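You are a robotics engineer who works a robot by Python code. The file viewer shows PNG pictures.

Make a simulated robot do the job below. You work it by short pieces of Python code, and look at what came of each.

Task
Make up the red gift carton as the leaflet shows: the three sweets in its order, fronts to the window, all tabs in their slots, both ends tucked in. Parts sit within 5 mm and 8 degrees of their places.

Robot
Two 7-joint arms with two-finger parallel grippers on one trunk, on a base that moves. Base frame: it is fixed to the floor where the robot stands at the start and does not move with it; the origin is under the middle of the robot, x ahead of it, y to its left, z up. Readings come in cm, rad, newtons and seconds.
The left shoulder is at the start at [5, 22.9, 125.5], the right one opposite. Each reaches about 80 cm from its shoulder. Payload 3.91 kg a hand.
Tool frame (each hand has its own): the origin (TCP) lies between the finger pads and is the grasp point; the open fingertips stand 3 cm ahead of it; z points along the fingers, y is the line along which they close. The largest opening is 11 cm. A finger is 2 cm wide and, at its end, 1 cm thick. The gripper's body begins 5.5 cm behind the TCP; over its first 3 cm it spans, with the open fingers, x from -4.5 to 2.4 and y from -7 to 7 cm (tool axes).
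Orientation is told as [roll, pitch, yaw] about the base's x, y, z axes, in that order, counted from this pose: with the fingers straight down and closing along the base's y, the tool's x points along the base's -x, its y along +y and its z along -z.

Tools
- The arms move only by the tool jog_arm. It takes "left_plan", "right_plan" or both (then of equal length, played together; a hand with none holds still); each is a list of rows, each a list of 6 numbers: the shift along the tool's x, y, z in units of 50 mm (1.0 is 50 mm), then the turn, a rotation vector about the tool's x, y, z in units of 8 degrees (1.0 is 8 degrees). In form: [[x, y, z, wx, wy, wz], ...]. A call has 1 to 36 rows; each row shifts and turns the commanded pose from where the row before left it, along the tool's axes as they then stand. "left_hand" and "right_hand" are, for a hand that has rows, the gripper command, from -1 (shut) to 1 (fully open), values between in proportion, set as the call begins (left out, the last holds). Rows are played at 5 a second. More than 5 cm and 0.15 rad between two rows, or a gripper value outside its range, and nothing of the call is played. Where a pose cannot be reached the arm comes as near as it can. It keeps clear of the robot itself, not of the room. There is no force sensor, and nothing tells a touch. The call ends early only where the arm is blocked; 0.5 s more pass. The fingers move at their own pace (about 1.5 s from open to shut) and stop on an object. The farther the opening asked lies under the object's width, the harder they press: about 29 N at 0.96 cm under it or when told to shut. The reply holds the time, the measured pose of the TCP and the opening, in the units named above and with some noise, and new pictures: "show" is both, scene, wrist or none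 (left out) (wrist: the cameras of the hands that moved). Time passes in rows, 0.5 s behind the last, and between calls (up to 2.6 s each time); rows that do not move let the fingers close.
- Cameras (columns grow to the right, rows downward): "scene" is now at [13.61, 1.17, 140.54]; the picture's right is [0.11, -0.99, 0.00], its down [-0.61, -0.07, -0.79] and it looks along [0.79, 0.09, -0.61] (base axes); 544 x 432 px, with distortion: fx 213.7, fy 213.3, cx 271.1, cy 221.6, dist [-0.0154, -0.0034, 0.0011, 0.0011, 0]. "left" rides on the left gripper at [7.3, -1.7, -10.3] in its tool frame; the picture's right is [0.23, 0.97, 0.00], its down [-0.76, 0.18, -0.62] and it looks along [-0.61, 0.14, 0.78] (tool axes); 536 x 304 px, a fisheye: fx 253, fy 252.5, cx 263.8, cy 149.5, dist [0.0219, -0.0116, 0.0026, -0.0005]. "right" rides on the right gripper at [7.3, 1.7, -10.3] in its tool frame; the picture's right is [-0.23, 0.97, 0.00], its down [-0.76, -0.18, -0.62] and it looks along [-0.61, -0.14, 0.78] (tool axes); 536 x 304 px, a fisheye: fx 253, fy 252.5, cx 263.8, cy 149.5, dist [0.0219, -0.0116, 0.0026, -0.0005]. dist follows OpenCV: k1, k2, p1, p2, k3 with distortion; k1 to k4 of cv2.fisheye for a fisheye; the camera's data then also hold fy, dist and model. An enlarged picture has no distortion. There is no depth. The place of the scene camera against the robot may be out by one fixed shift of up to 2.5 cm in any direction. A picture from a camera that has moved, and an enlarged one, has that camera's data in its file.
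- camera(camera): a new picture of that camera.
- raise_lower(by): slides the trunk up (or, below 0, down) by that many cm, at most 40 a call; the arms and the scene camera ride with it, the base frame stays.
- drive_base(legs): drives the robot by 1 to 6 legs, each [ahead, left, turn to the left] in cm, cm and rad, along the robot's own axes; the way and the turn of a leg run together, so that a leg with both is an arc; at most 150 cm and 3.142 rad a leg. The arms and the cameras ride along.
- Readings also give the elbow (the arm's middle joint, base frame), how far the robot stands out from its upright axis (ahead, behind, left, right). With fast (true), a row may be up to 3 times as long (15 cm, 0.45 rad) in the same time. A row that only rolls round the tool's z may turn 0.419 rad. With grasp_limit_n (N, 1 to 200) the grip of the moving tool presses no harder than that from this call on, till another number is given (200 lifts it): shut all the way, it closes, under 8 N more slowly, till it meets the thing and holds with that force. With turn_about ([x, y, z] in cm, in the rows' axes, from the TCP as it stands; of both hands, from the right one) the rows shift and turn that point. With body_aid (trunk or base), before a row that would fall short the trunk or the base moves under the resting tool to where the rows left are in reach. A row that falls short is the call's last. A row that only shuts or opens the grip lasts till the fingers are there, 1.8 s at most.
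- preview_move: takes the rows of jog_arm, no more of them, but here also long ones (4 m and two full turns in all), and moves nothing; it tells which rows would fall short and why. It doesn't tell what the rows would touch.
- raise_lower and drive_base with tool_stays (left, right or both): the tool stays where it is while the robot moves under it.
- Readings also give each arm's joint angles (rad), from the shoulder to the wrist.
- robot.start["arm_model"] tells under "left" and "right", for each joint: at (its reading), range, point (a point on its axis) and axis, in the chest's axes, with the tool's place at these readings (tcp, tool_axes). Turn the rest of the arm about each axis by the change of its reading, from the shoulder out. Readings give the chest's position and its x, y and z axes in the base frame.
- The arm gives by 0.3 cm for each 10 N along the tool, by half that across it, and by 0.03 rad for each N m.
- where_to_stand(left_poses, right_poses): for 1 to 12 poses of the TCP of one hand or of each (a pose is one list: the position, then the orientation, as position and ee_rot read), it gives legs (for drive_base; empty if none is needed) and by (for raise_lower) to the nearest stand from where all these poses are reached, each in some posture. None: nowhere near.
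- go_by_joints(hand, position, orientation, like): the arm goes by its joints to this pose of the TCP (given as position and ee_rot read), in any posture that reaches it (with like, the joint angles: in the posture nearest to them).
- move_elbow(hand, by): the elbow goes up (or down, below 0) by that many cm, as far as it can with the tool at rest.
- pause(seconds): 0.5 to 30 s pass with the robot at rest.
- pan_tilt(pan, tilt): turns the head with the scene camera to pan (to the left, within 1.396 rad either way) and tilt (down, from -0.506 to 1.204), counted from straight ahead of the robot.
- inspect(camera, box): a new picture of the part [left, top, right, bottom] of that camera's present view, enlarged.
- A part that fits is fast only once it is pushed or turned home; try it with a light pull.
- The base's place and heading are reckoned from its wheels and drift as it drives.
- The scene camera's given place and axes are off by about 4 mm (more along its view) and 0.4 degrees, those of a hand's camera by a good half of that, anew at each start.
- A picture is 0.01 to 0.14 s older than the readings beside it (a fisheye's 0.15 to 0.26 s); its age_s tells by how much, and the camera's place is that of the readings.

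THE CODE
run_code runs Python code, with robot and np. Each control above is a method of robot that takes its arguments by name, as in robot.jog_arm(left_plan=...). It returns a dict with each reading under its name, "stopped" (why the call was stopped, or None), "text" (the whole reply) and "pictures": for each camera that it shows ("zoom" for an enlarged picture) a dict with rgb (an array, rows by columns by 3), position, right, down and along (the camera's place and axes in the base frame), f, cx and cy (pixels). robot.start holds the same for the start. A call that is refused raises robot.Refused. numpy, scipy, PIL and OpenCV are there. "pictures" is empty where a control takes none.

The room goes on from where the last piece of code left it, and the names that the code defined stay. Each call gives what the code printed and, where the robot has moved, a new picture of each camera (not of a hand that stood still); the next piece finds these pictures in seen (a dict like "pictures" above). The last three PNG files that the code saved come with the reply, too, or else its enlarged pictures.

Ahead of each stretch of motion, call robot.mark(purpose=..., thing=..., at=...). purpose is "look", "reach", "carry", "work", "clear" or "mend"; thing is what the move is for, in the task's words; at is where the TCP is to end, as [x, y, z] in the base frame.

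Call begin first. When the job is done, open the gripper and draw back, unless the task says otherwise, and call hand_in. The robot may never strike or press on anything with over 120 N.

Request:
begin()

```text
The code runs in /workdir/runs/start0.
clock: 0.0
left_position: [35.57, 21.74, 117.87]
left_ee_rot: [0.001, 0.0, 0.001]
left_grip_width: 11.01
left_joint angles: [-0.532, 2.313, 0.759, 2.149, 2.145, -1.307, 0.962]
left_elbow: [17.4, 44.99, 143.59]
right_position: [40.28, -10.33, 118.17]
right_ee_rot: [0.0, 0.001, 0.0]
right_grip_width: 10.99
right_joint angles: [1.681, 0.571, -1.318, 1.876, -1.382, 1.838, -1.798]
right_elbow: [31.93, -37.86, 128.91]
trunk travel left (down, up): [-47.5, 2.8]
robot x, y, heading: [-0.06, -0.07, 0.001]
stands out: [44.8, 29.5, 52.0, 44.4]
chest position: [0.01, -0.01, 125.52]
chest axes: [[1.0, 0.0, 0.0], [0.0, 1.0, 0.0], [0.0, 0.0, 1.0]]
head pan, tilt: [0.108, 0.654]
at 0 s; pictures: scene, right, left
```

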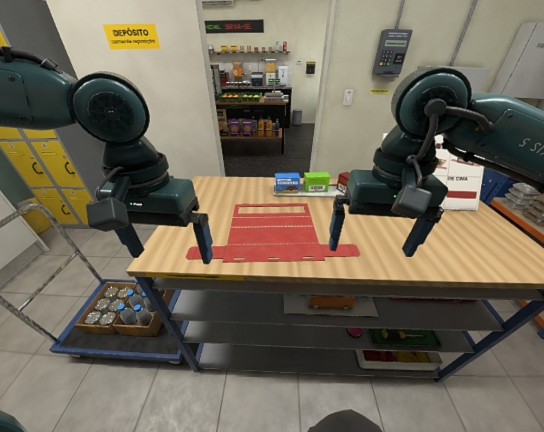

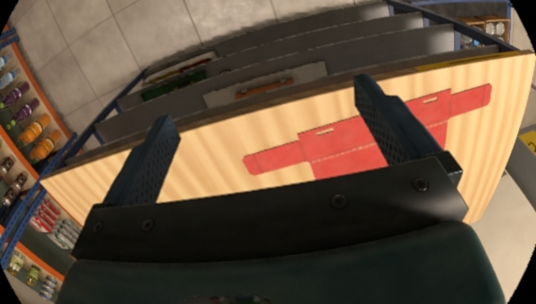

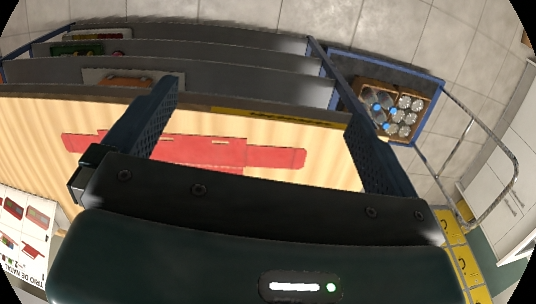

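```python
print(robot.start.keys())
print(robot.start['arm_model'])
import PIL.Image as I
def save(p,name,scale=1):
    im=I.fromarray(np.asarray(p['rgb']).astype('uint8'))
    if scale!=1: im=im.resize((int(im.width*scale),int(im.height*scale)),I.LANCZOS)
    im.save(name)
a=robot.inspect(camera='scene',box=[170,160,380,290])
b=robot.inspect(camera='scene',box=[400,120,520,230])
c=robot.inspect(camera='left',box=[0,170,110,304])
print(a['text']);print({k:v for k,v in a['pictures']['zoom'].items() if k!='rgb'}, a['pictures']['zoom']['rgb'].shape)
print({k:v for k,v in robot.start['pictures']['left'].items() if k!='rgb'})
```

```text
dict_keys(['stopped', 'text', 'clock', 'left_position', 'left_ee_rot', 'left_grip_width', 'left_joint angles', 'left_elbow', 'right_position', 'right_ee_rot', 'right_grip_width', 'right_joint angles', 'right_elbow', 'trunk travel left (down, up)', 'robot x, y, heading', 'stands out', 'chest position', 'chest axes', 'head pan, tilt', 'pictures', 'arm_model'])
{'left': {'at': [-0.5325, 2.31169, 0.75887, 2.1492, 2.14553, -1.30708, 0.96237], 'range': [[-1.15192, 2.96706], [-0.40143, 2.56563], [-2.56563, 2.56563], [0.03491, 2.51327], [-2.86234, 2.86234], [-2.00713, 2.00713], [-3.00197, 3.00197]], 'point': [[5.0, 16.46, 0.0], [5.0, 22.9, 0.0], [8.19, 29.76, 5.41], [17.39, 44.84, 18.17], [24.23, 37.97, 16.72], [35.49, 21.8, 11.41], [35.49, 21.8, 5.91]], 'axis': [[0.0, -1.0, 0.0], [0.8615, 0.0, -0.5077], [-0.3427, -0.7378, -0.5815], [0.321, 0.4898, -0.8106], [-0.5519, 0.7923, 0.2602], [-0.8205, -0.5717, 0.0004], [0.0, 0.0006, 1.0]], 'slides': [False, False, False, False, False, False, False], 'tcp': [35.48, 21.79, -7.59], 'tool_axes': [[-1.0, -0.0002, 0.0], [-0.0002, 1.0, -0.0006], [0.0, -0.0006, -1.0]]}, 'right': {'at': [1.68023, 0.57072, -1.31842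, 1.87675, -1.383, 1.83783, -1.79734], 'range': [[-1.15192, 2.96706], [-0.40143, 2.56563], [-2.56563, 2.56563], [0.03491, 2.51327], [-2.86234, 2.86234], [-2.00713, 2.00713], [-3.00197, 3.00197]], 'point': [[5.0, -16.46, 0.0], [5.0, -22.9, 0.0], [12.78, -27.92, 0.85], [31.92, -38.02, 3.46], [35.9, -29.54, 6.35], [40.35, -10.37, 11.72], [40.34, -10.37, 6.22]], 'axis': [[0.0, -1.0, 0.0], [0.1092, 0.0, -0.994], [0.8364, -0.5403, 0.0919], [-0.2399, -0.2102, 0.9478], [0.218, 0.9397, 0.2636], [-0.9742, 0.2258, 0.0006], [-0.0006, -0.0002, -1.0]], 'slides': [False, False, False, False, False, False, False], 'tcp': [40.33, -10.37, -7.28], 'tool_axes': [[-1.0, 0.0012, 0.0006], [0.0012, 1.0, -0.0002], [-0.0006, -0.0002, -1.0]]}}
2.58 times; it has an f, cx and cy of its own
{'position': array([ 13.61,   1.17, 140.54]), 'right': array([ 0.1084, -0.9941,  0.    ]), 'down': array([-0.6055, -0.066 , -0.7931]), 'along': array([ 0.7884,  0.086 , -0.6091]), 'f': 550.4, 'cx': 262.3, 'cy': 208.9, 'age_s': 0.111} (435, 544, 3)
{'position': array([ 28.07,  19.96, 128.17]), 'right': array([-0.2273,  0.9738, -0.0014]), 'down': array([0.7618, 0.1787, 0.6228]), 'along': array([ 0.6067,  0.1404, -0.7825]), 'f': 253.0, 'cx': 263.8, 'cy': 149.5, 'fy': 252.5, 'dist': array([ 0.0219, -0.0116,  0.0026, -0.0005]), 'model': 'fisheye', 'age_s': 0.189}
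at 0 s; pictures: 002_zoom.png, 003_zoom.png, 004_zoom.png
```

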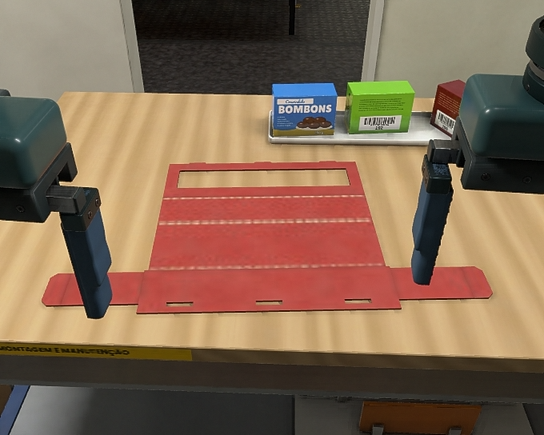

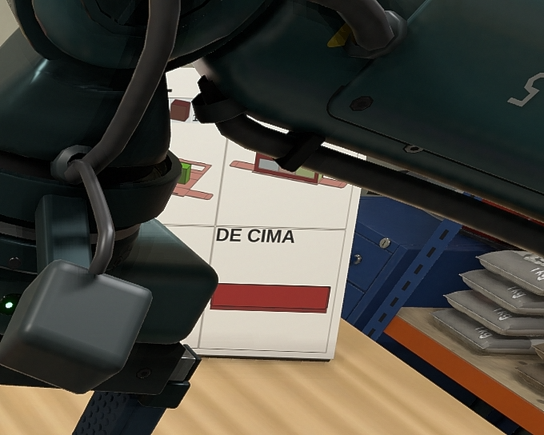

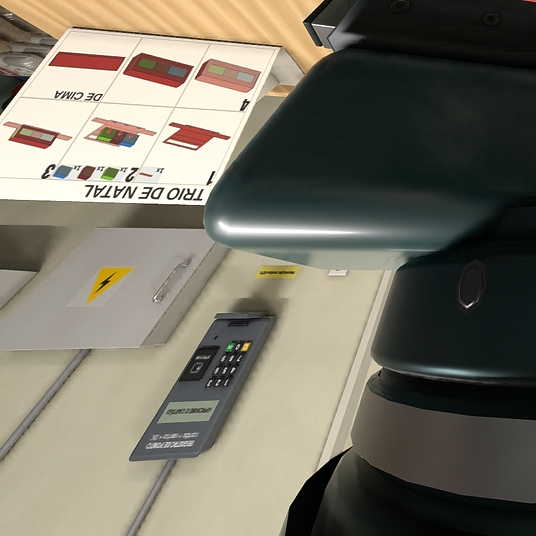

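```python
def zoom(cam,box,name=None,rot=False,scale=2):
    r=robot.inspect(camera=cam,box=box); p=r['pictures']['zoom']
    if name:
        im=I.fromarray(p['rgb'].astype('uint8'))
        if rot: im=im.rotate(180)
        im=im.resize((int(im.width*scale),int(im.height*scale)),I.LANCZOS); im.save(name)
    print(r['text'].split('\n')[0])
    return p
z1=zoom('left',[0,182,60,290],'a.png',True)
z2=zoom('left',[0,225,45,275],'b.png',True)
z3=zoom('left',[0,185,55,240],'c.png',True)
```

```text
1.07 times; it has an f, cx and cy of its own
1.23 times; it has an f, cx and cy of its own
2.90 times; it has an f, cx and cy of its own
at 0 s; pictures: a.png, b.png, c.png
```

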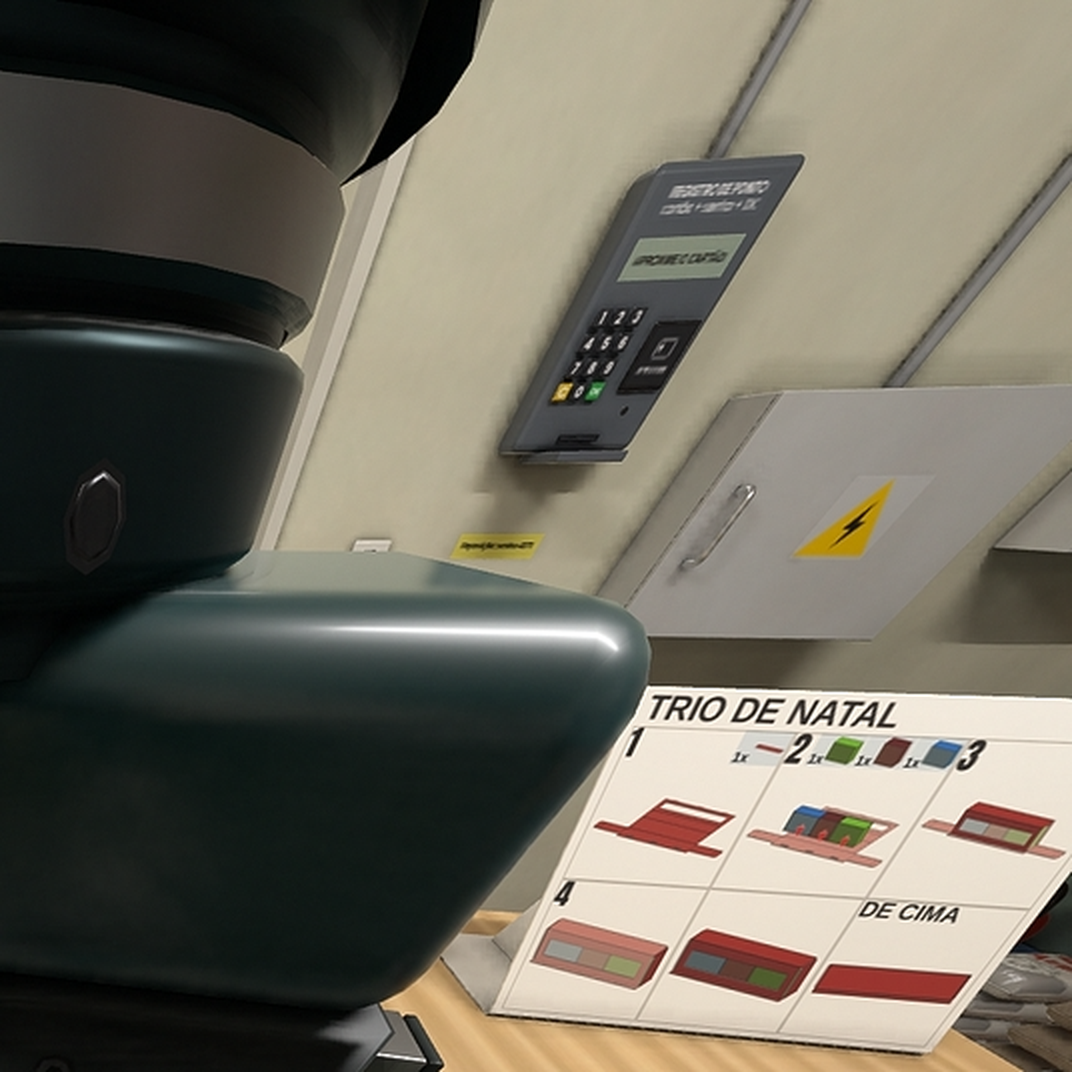

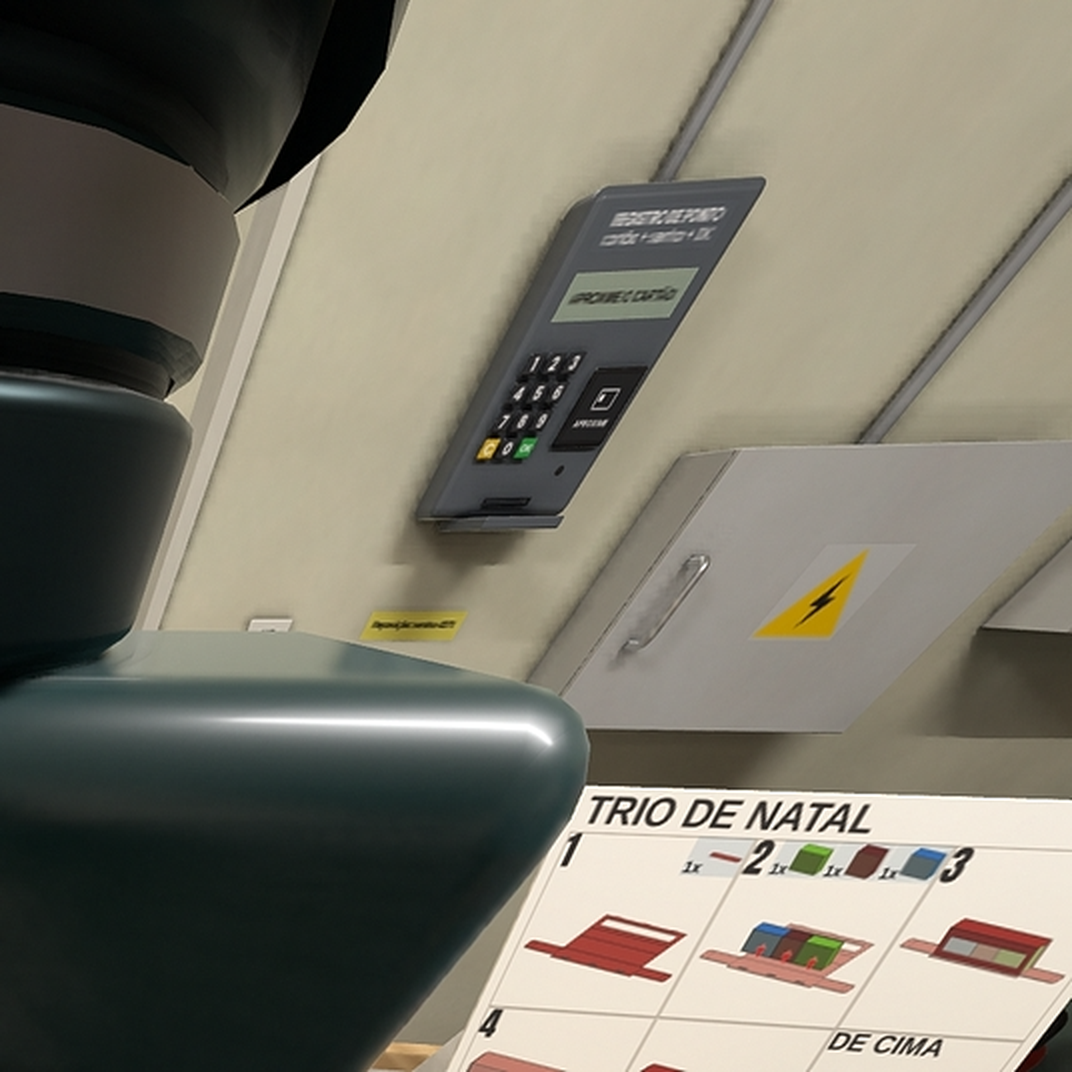

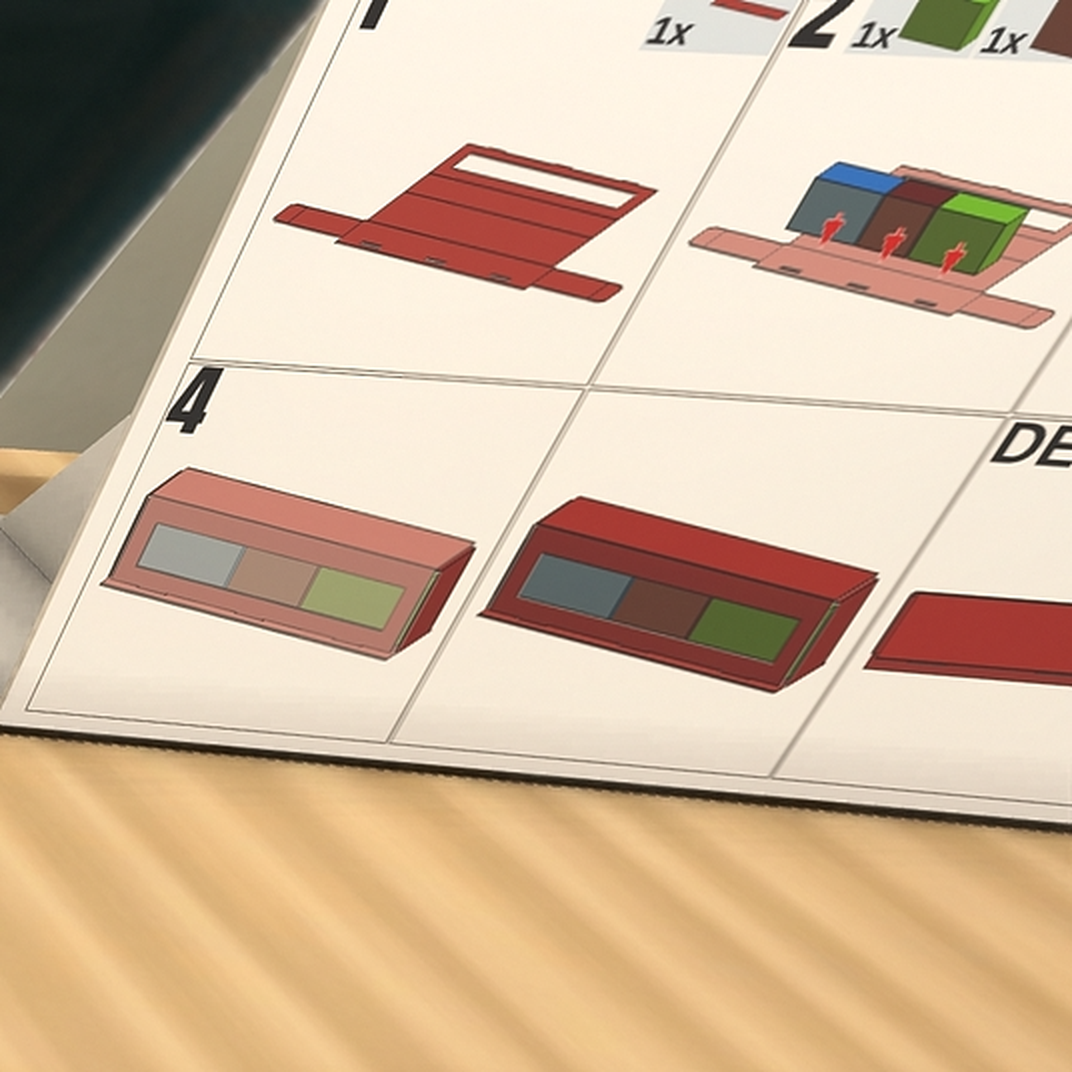

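```python
z1=zoom('left',[8,225,28,245],'a.png',True)
z2=zoom('left',[0,215,18,240],'b.png',True)
z3=zoom('left',[15,195,50,222],'c.png',True)
```

```text
6.77 times; it has an f, cx and cy of its own
6.57 times; it has an f, cx and cy of its own
5.16 times; it has an f, cx and cy of its own
at 0 s; pictures: a.png, b.png, c.png
```

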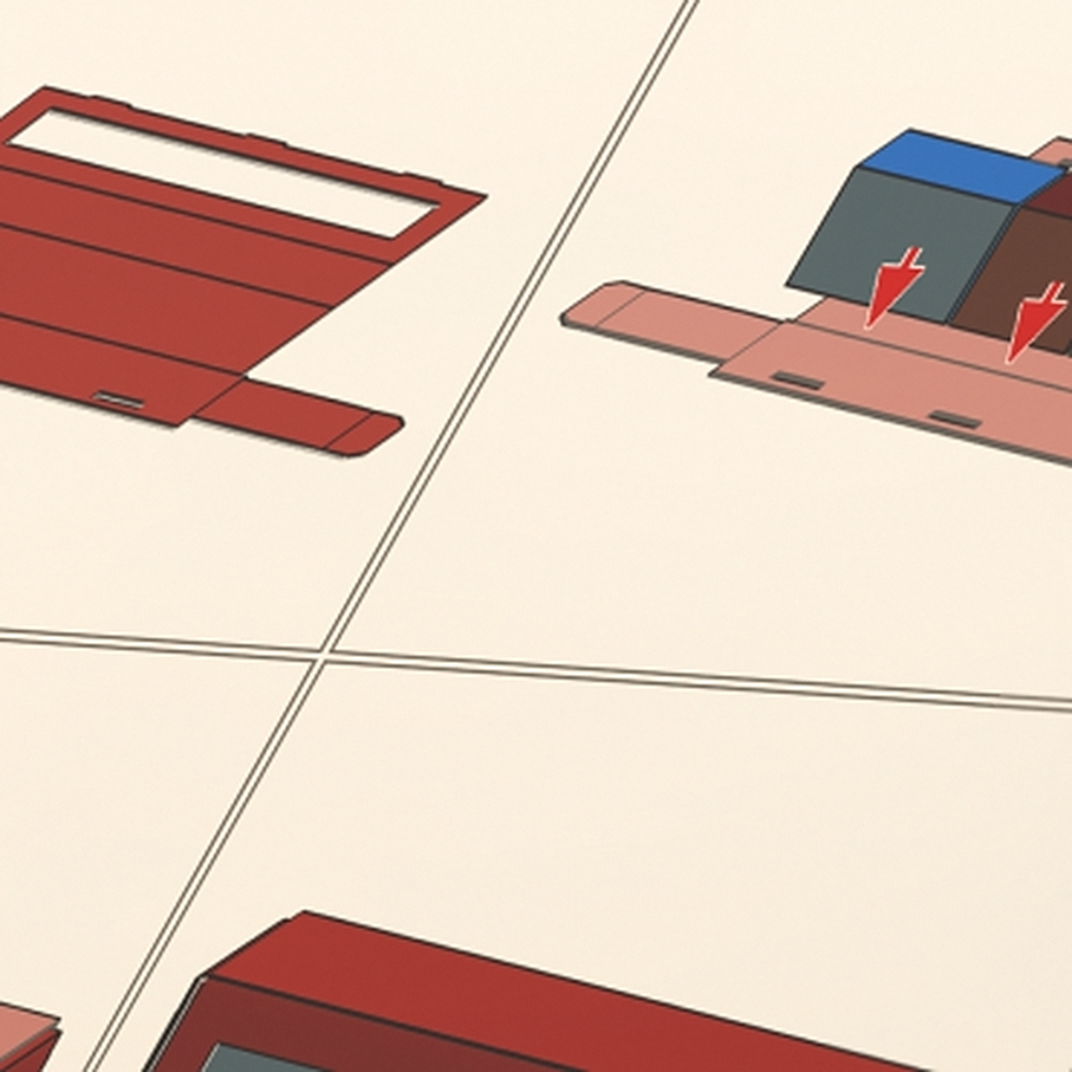

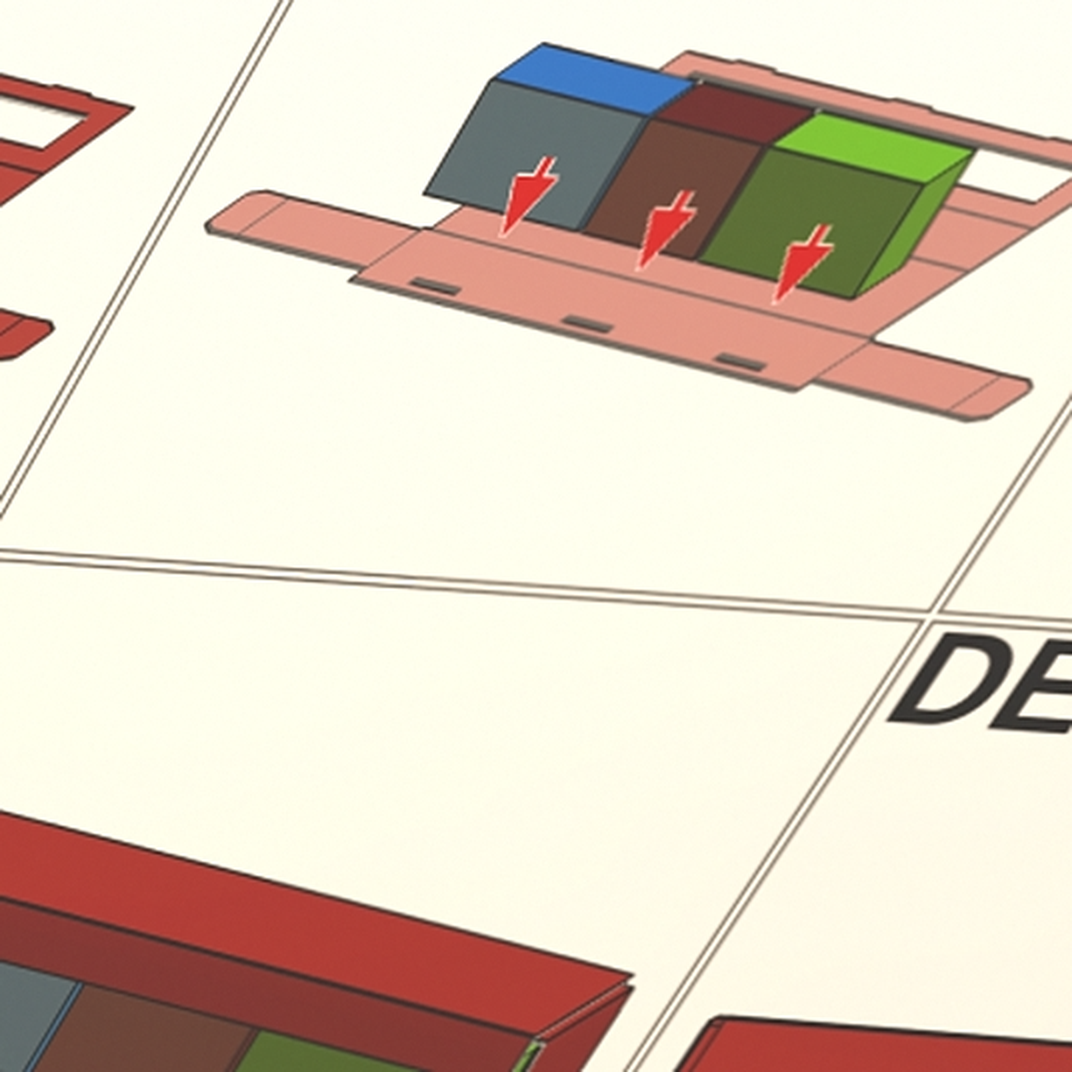

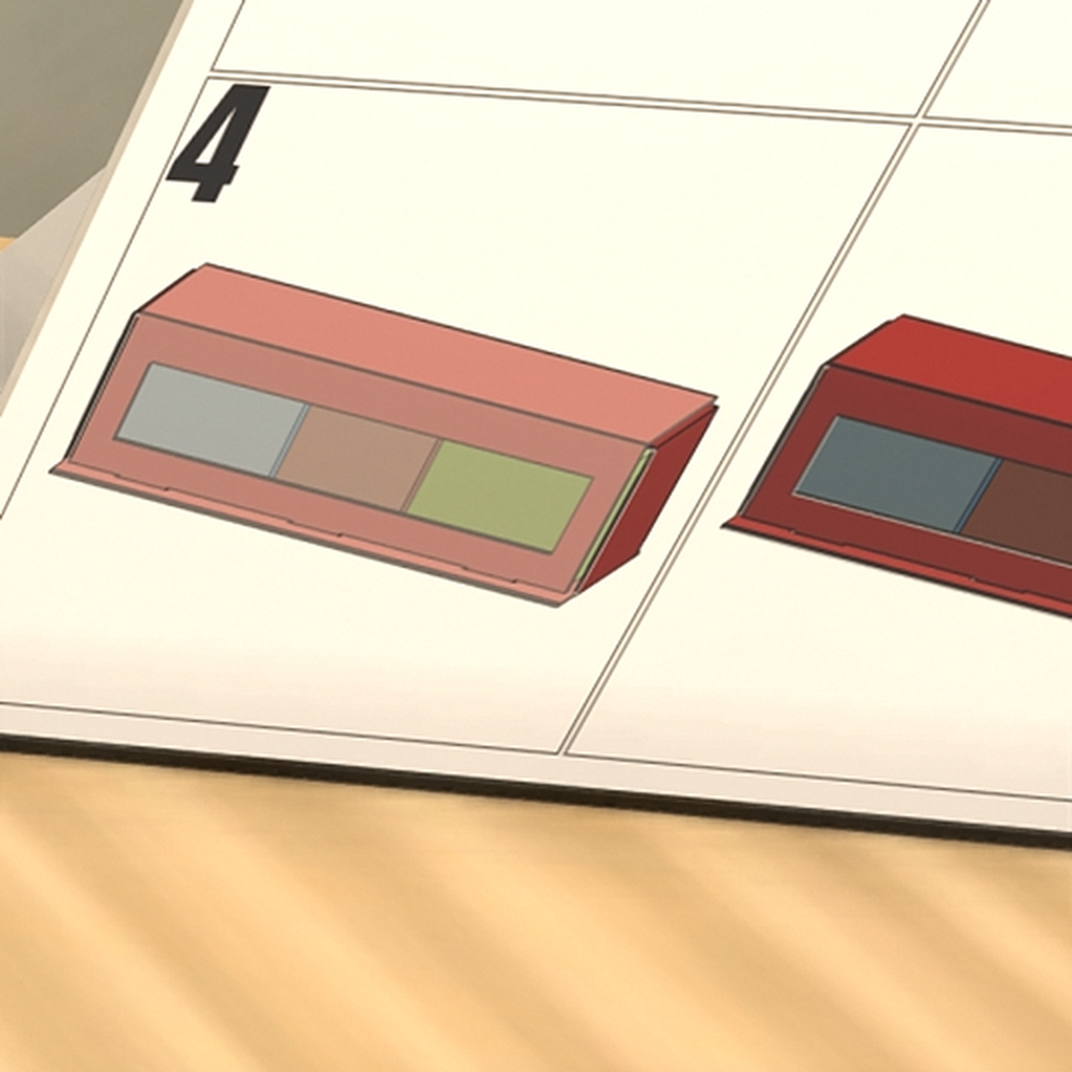

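```python
zA=zoom('scene',[180,195,280,275],'a.png')
zB=zoom('scene',[270,195,370,275],'b.png')
zC=zoom('scene',[268,155,358,210],'c.png')
```

```text
5.40 times; it has an f, cx and cy of its own
5.41 times; it has an f, cx and cy of its own
6.02 times; it has an f, cx and cy of its own
at 0 s; pictures: a.png, b.png, c.png
```

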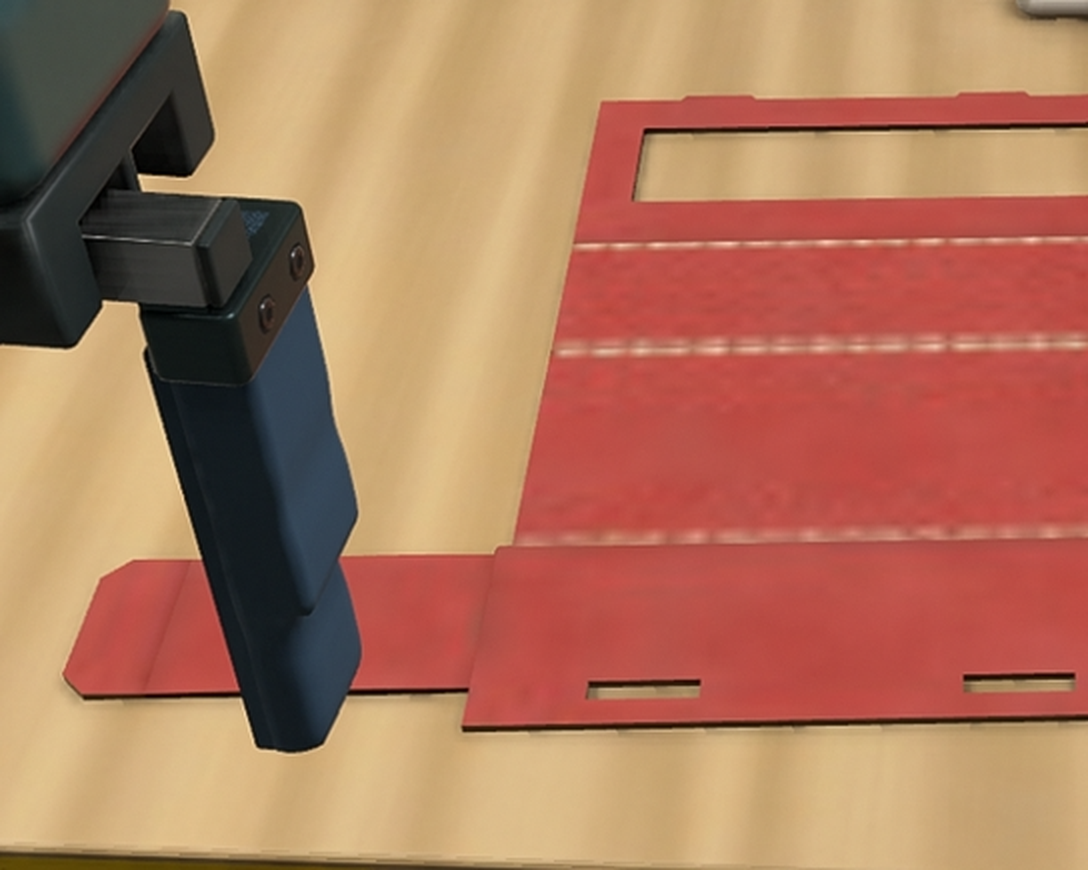

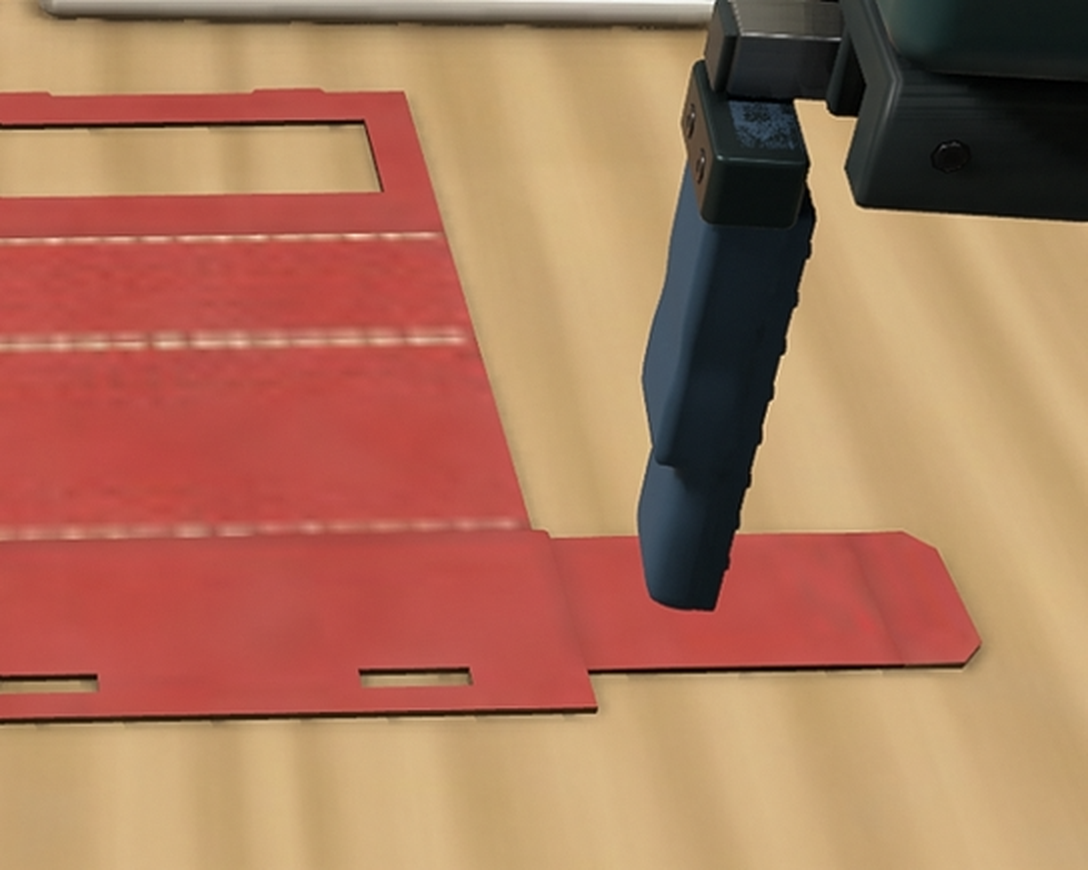

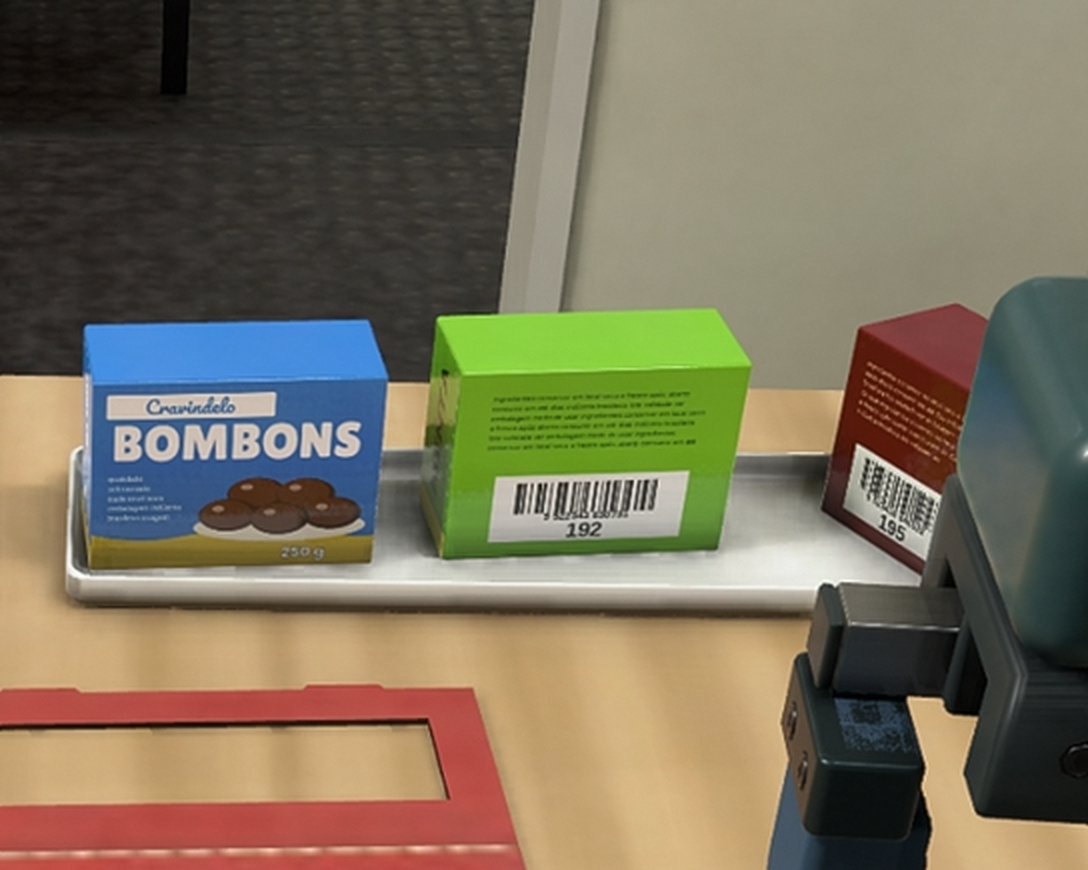

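```python
zR1=zoom('right',[235,110,345,200],'a.png')
zR2=zoom('right',[400,70,505,150],'b.png')
zL1=zoom('left',[200,115,320,190],'c.png')
```

```text
4.69 times; it has an f, cx and cy of its own
2.47 times; it has an f, cx and cy of its own
4.35 times; it has an f, cx and cy of its own
at 0 s; pictures: a.png, b.png, c.png
```

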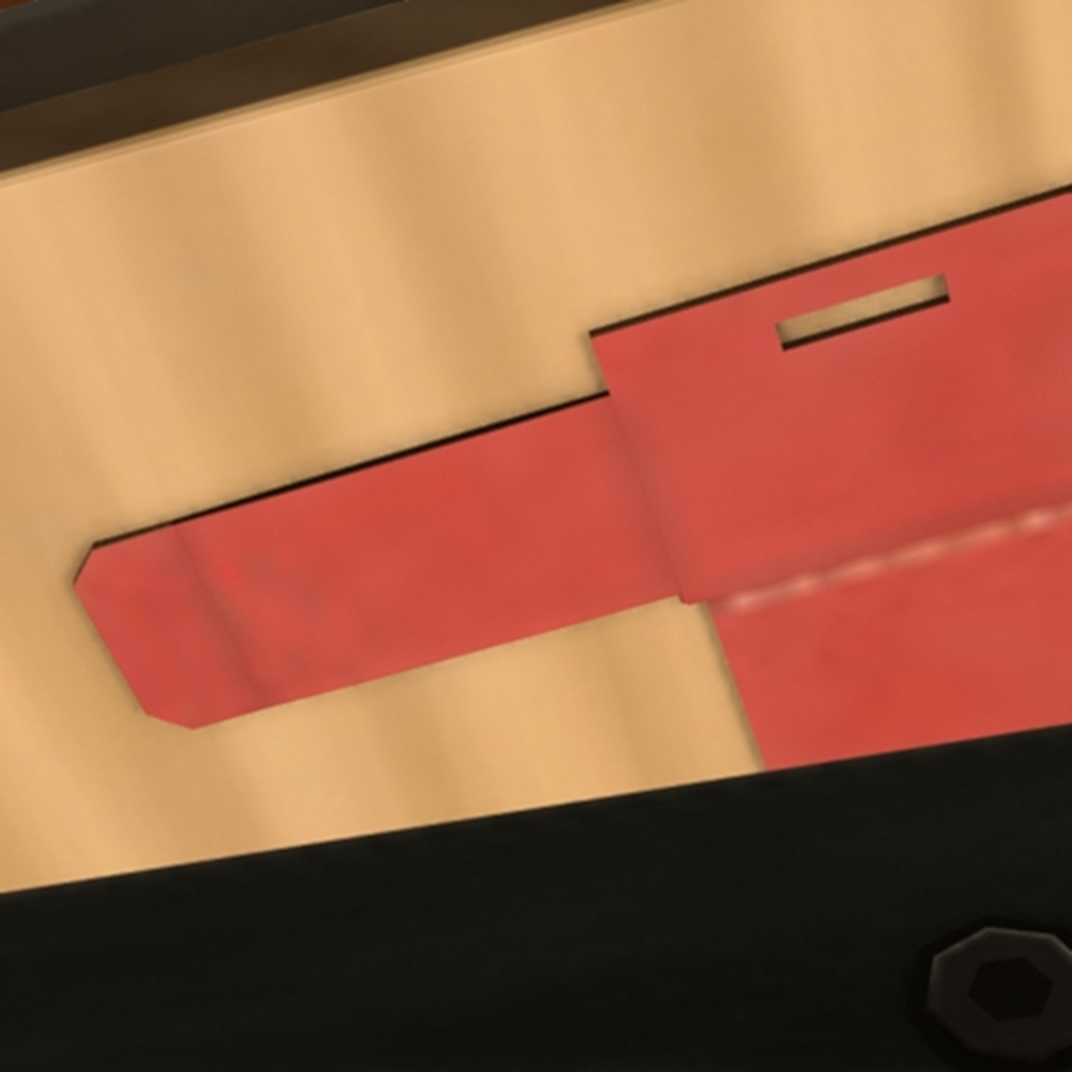

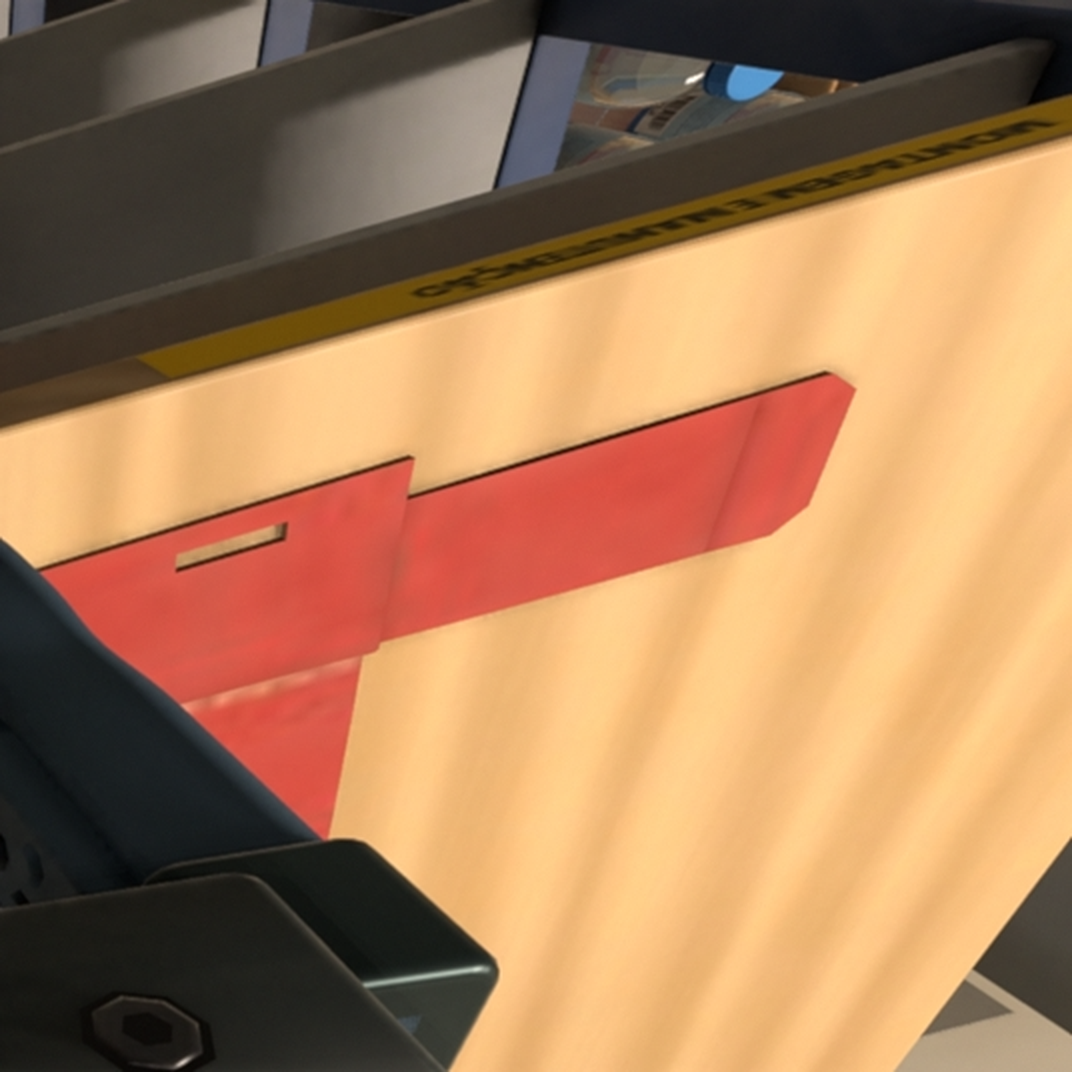

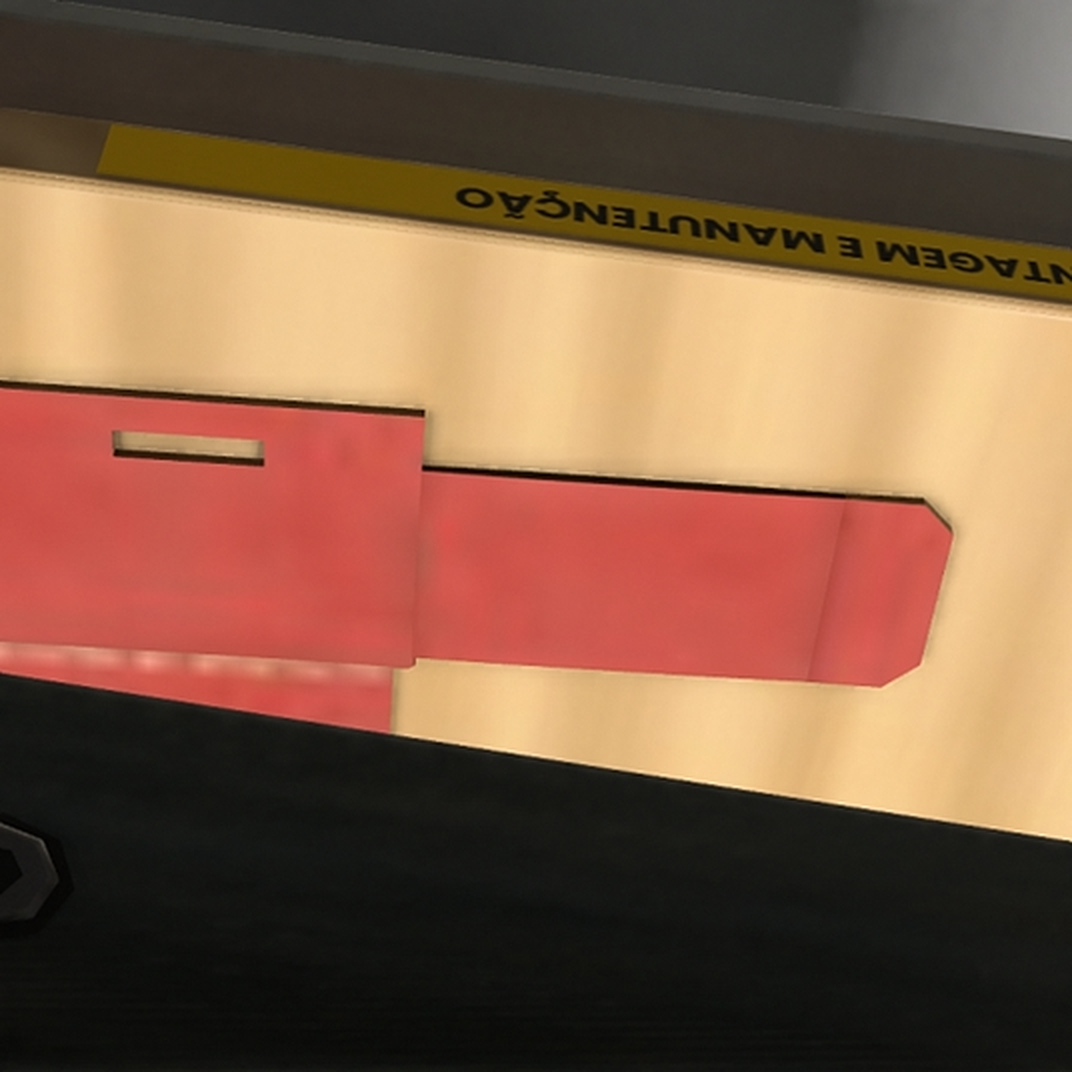

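```python
np.set_printoptions(precision=2,suppress=True,linewidth=150)
def ray(p,u,v,s=2):
    # u,v in picture saved at scale s
    u=(u+0.5)/s-0.5; v=(v+0.5)/s-0.5
    d=np.array(p['along'])+np.array(p['right'])*(u-p['cx'])/p['f']+np.array(p['down'])*(v-p['cy'])/p['f']
    return np.array(p['position'],float),d/np.linalg.norm(d)
def tri(*rays):
    A=np.zeros((3,3));b=np.zeros(3)
    for o,d in rays:
        M=np.eye(3)-np.outer(d,d);A+=M;b+=M@o
    x=np.linalg.solve(A,b)
    return x,np.array([np.linalg.norm(np.cross(x-o,d)) for o,d in rays])
def onz(r,z):
    o,d=r;return o+d*(z-o[2])/d[2]
def proj(p,X,s=2):
    d=np.array(X,float)-p['position'];z=d@p['along']
    return np.array([(p['cx']+p['f']*(d@p['right'])/z+0.5)*s-0.5,(p['cy']+p['f']*(d@p['down'])/z+0.5)*s-0.5])
pts={'baseFL':((413,460),(424,417),(463,725)),'flapFL':((829,375),(924,504),(82,694)),'slotL_far_l':((286,537),(264,458),(589,682)),'slotL_far_r':((176,567),(114,449),(700,680)),'flapBL':((771,535),(881,686),(134,561)),'baseBL':((378,650),(413,667),(497,548))}
for k,(r,l,s) in pts.items():
    x,e=tri(ray(zR2,*r),ray(zL1,*l));print(k,x,e, 'scene',onz(ray(zA,*s),x[2]), tri(ray(zR2,*r),ray(zL1,*l),ray(zA,*s)))
```

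```text
baseFL [56.05 23.19 90.26] [0.26 0.26] scene [56.68 21.11 90.26] (array([55.98, 22.28, 90.67]), array([0.56, 0.95, 1.37]))
flapFL [55.88 34.36 90.35] [0.32 0.32] scene [56.56 32.43 90.35] (array([55.61, 33.2 , 91.06]), array([0.41, 0.99, 1.22]))
slotL_far_l [57.98 20.01 90.23] [0.27 0.27] scene [58.72 17.93 90.23] (array([57.93, 19.15, 90.61]), array([0.6 , 0.96, 1.41]))
slotL_far_r [58.42 16.8  90.19] [0.2 0.2] scene [59.19 14.73 90.19] (array([58.43, 15.98, 90.51]), array([0.62, 0.91, 1.42]))
flapBL [61.3  35.13 90.42] [0.35 0.35] scene [61.95 33.08 90.42] (array([60.91, 33.92, 91.13]), array([0.46, 1.04, 1.29]))
baseBL [63.36 24.3  90.18] [0.28 0.28] scene [63.97 22.19 90.18] (array([63.2 , 23.38, 90.58]), array([0.59, 0.96, 1.4 ]))
at 0 s; pictures: none, as the robot has not moved
```

```python
SH=np.array([-0.65,2.05,0.0])
def sray(p,u,v,s=2):
    o,d=ray(p,u,v,s);return o+SH,d
ZT=90.25
PA={'baseFL':(463,725),'baseBL':(497,548),'back0L':(514,546),'crease2L':(553,353),'crease3L':(574,246),'farL':(601,101),'winFarL':(644,129),'winNearL':(633,202),'tabLl':(686,96),'tabLr':(752,95),'tabMl':(961,92),'tabMr':(1026,91),
'slotLfl':(589,682),'slotLfr':(700,680),'slotLnl':(585,700),'slotLnr':(700,698),'slotMfl':(963,676),'slotMfr':(1075,674),'flapLn0':(468,688),'flapLf0':(495,555),'tuckLn':(145,693),'tuckLf':(191,560),'tipLn':(63,675),'tipLf':(100,579)}
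PB={'baseFR':(597,708),'baseBR':(548,532),'back0R':(530,529),'crease2R':(472,338),'crease3R':(443,235),'farR':(405,92),'winFarR':(366,121),'winNearR':(383,191),'tabRl':(254,89),'tabRr':(321,88),'slotRfl':(359,669),'slotRfr':(470,667),'slotRnr':(473,685),'flapRn0':(588,668),'flapRf0':(551,539),'tuckRn':(903,664),'tuckRf':(848,533),'tipRn':(981,645),'tipRf':(936,549)}
W={}
for k,v in PA.items(): W[k]=onz(sray(zA,*v),ZT)
for k,v in PB.items(): W[k]=onz(sray(zB,*v),ZT)
ey=W['baseFL']-W['baseFR'];print(np.linalg.norm(ey));ey/=np.linalg.norm(ey);ex=np.cross(ey,[0,0,1]);O=(W['baseFL']+W['baseFR'])/2
print(O,ex,np.degrees(np.arctan2(ex[1],ex[0])))
for k,v in W.items(): print(k,v,np.array([(v-O)@ex,(v-O)@ey]))
print(onz(ray(zR1,592,336),ZT),onz(ray(zR1,682,602),ZT),onz(ray(zR1,93,548),ZT))
print(tri(ray(zR1,592,336),sray(zB,597,708)))
# sweets
for nm,b0,b1,t0,t1,t2,t3 in [('blue',(90,569),(372,561),(93,385),(387,378),(85,325),(370,320)),('green',(442,558),(719,549),(459,375),(751,365),(437,317),(717,308))]:
    B0=onz(sray(zC,*b0),90.4);B1=onz(sray(zC,*b1),90.4)
    h=tri(sray(zC,*t0),(B0,np.array([0,0,1.])))[0][2]
    print(nm,B0,B1,np.linalg.norm(B1-B0),h,[onz(sray(zC,*t),h) for t in (t0,t1,t2,t3)])
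print(onz(sray(zC,822,509),90.4),onz(sray(zC,920,574),90.4))
print('table edge',onz(sray(zA,0,848),90.1),onz(sray(zA,1000,868),90.1))
```

```text
32.01669909229854
[58.11  7.29 90.25] [ 0.99  0.13 -0.  ] 7.429741228049978
baseFL [56.04 23.16 90.25] [-0.   16.01]
baseBL [63.25 24.21 90.25] [ 7.29 16.11]
back0L [63.39 23.71 90.25] [ 7.37 15.6 ]
crease2L [72.87 24.96 90.25] [16.93 15.61]
crease3L [79.04 25.8  90.25] [23.15 15.65]
farL [88.71 27.18 90.25] [32.92 15.76]
winFarL [86.91 25.01 90.25] [30.86 13.84]
winNearL [82.   24.29 90.25] [25.9  13.77]
tabLl [89.44 23.87 90.25] [33.22 12.39]
tabLr [89.8  21.25 90.25] [33.24  9.75]
tabMl [90.93 12.94 90.25] [33.28  1.35]
tabMr [91.29 10.34 90.25] [33.3  -1.26]
slotLfl [58.05 19.98 90.25] [ 1.59 12.59]
slotLfr [58.48 16.76 90.25] [1.6  9.34]
slotLnl [57.35 19.92 90.25] [ 0.89 12.62]
slotLnr [57.79 16.62 90.25] [0.89 9.29]
slotMfl [59.47  9.12 90.25] [1.59 1.64]
slotMfr [59.91  5.86 90.25] [ 1.6  -1.66]
flapLn0 [57.44 23.43 90.25] [ 1.43 16.09]
flapLf0 [62.94 24.19 90.25] [ 6.98 16.13]
tuckLn [56.23 32.73 90.25] [ 1.43 25.47]
tuckLf [61.7  33.5  90.25] [ 6.95 25.53]
tipLn [56.65 35.4  90.25] [ 2.19 28.06]
tipLf [60.59 35.96 90.25] [ 6.17 28.11]
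baseFR [60.18 -8.58 90.25] [ -0.   -16.01]
baseBR [67.48 -7.72 90.25] [  7.35 -16.09]
back0R [67.55 -7.16 90.25] [  7.5  -15.55]
crease2R [77.07 -5.81 90.25] [ 17.12 -15.44]
crease3R [83.09 -5.04 90.25] [ 23.19 -15.45]
farR [92.77 -3.89 90.25] [ 32.92 -15.57]
winFarR [90.47 -2.3  90.25] [ 30.85 -13.7 ]
winNearR [85.7  -2.89 90.25] [ 26.04 -13.66]
tabRl [92.33  2.15 90.25] [33.27 -9.52]
tabRr [92.7  -0.53 90.25] [ 33.29 -12.23]
slotRfl [60.97 -1.76 90.25] [ 1.67 -9.34]
slotRfr [61.4  -5.01 90.25] [  1.68 -12.62]
slotRnr [60.69 -5.06 90.25] [  0.97 -12.58]
flapRn0 [61.74 -8.46 90.25] [  1.56 -16.09]
flapRf0 [67.16 -7.79 90.25] [  7.03 -16.12]
tuckRn [ 62.91 -17.71  90.25] [  1.53 -25.41]
tuckRf [ 68.45 -17.08  90.25] [  7.11 -25.51]
tipRn [ 63.95 -20.17  90.25] [  2.24 -27.98]
tipRf [ 68.01 -19.68  90.25] [  6.33 -28.03]
[60.56 -8.65 90.25] [67.89 -7.8  90.25] [ 63.54 -19.66  90.25]
(array([61.01, -8.71, 89.48]), array([0.11, 0.11]))
blue [99.51 10.63 90.4 ] [101.31  -0.19  90.4 ] 10.967974993429568 98.14648370981931 [array([99.51, 10.61, 98.15]), array([101.26,  -0.13,  98.15]), array([104.6 ,  11.39,  98.15]), array([106.23,   0.52,  98.15])]
green [101.84  -2.89  90.4 ] [103.72 -13.67  90.4 ] 10.936529640500927 98.12719887646941 [array([101.84,  -2.79,  98.13]), array([103.87, -13.63,  98.13]), array([106.83,  -2.05,  98.13]), array([108.83, -12.87,  98.13])]
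[107.44 -18.09  90.4 ] [102.59 -21.16  90.4 ]
table edge [50.48 34.5  90.1 ] [52.77  7.32 90.1 ]
at 0 s; pictures: none, as the robot has not moved
```

```python
robot.mark(purpose='look',thing='floor between base and bench',at=[35.6,21.7,117.9])
r=robot.pan_tilt(pan=0.108,tilt=1.15)
print(r['text'])
save(r['pictures']['scene'],'a.png',2)
pdown=r['pictures']['scene']
for yaw in (0.13,):
  for pitch in (0,-0.5,-0.8,-1.1):
    print(pitch,robot.where_to_stand(right_poses=[[105,-8,96,0,pitch,yaw]])['text'])
```

```text
clock: 1.3
left_position: [35.58, 21.74, 117.87]
left_ee_rot: [0.001, 0.0, 0.001]
left_grip_width: 11.01
left_joint angles: [-0.532, 2.311, 0.759, 2.149, 2.145, -1.307, 0.962]
left_elbow: [17.4, 44.99, 143.59]
right_position: [40.29, -10.33, 118.17]
right_ee_rot: [0.0, 0.001, 0.0]
right_grip_width: 10.99
right_joint angles: [1.681, 0.571, -1.318, 1.876, -1.382, 1.838, -1.798]
right_elbow: [31.93, -37.86, 128.91]
trunk travel left (down, up): [-47.5, 2.8]
robot x, y, heading: [-0.06, -0.07, 0.001]
stands out: [44.8, 29.5, 52.0, 44.4]
chest position: [0.01, -0.01, 125.52]
chest axes: [[1.0, 0.0, 0.0], [0.0, 1.0, 0.0], [0.0, 0.0, 1.0]]
head pan, tilt: [0.108, 1.148]
0 legs: None
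by: None
-0.5 legs: [[22.5, 0.0, 0.0], [0.0, 0.0, 1.047]]
by: -10.0
-0.8 legs: [[22.5, 0.0, 0.0], [0.0, 0.0, 1.047]]
by: -10.0
-1.1 legs: [[22.5, 0.0, 0.0], [0.0, 0.0, 1.047]]
by: 0.0
at 1 s; pictures: scene, a.png
```

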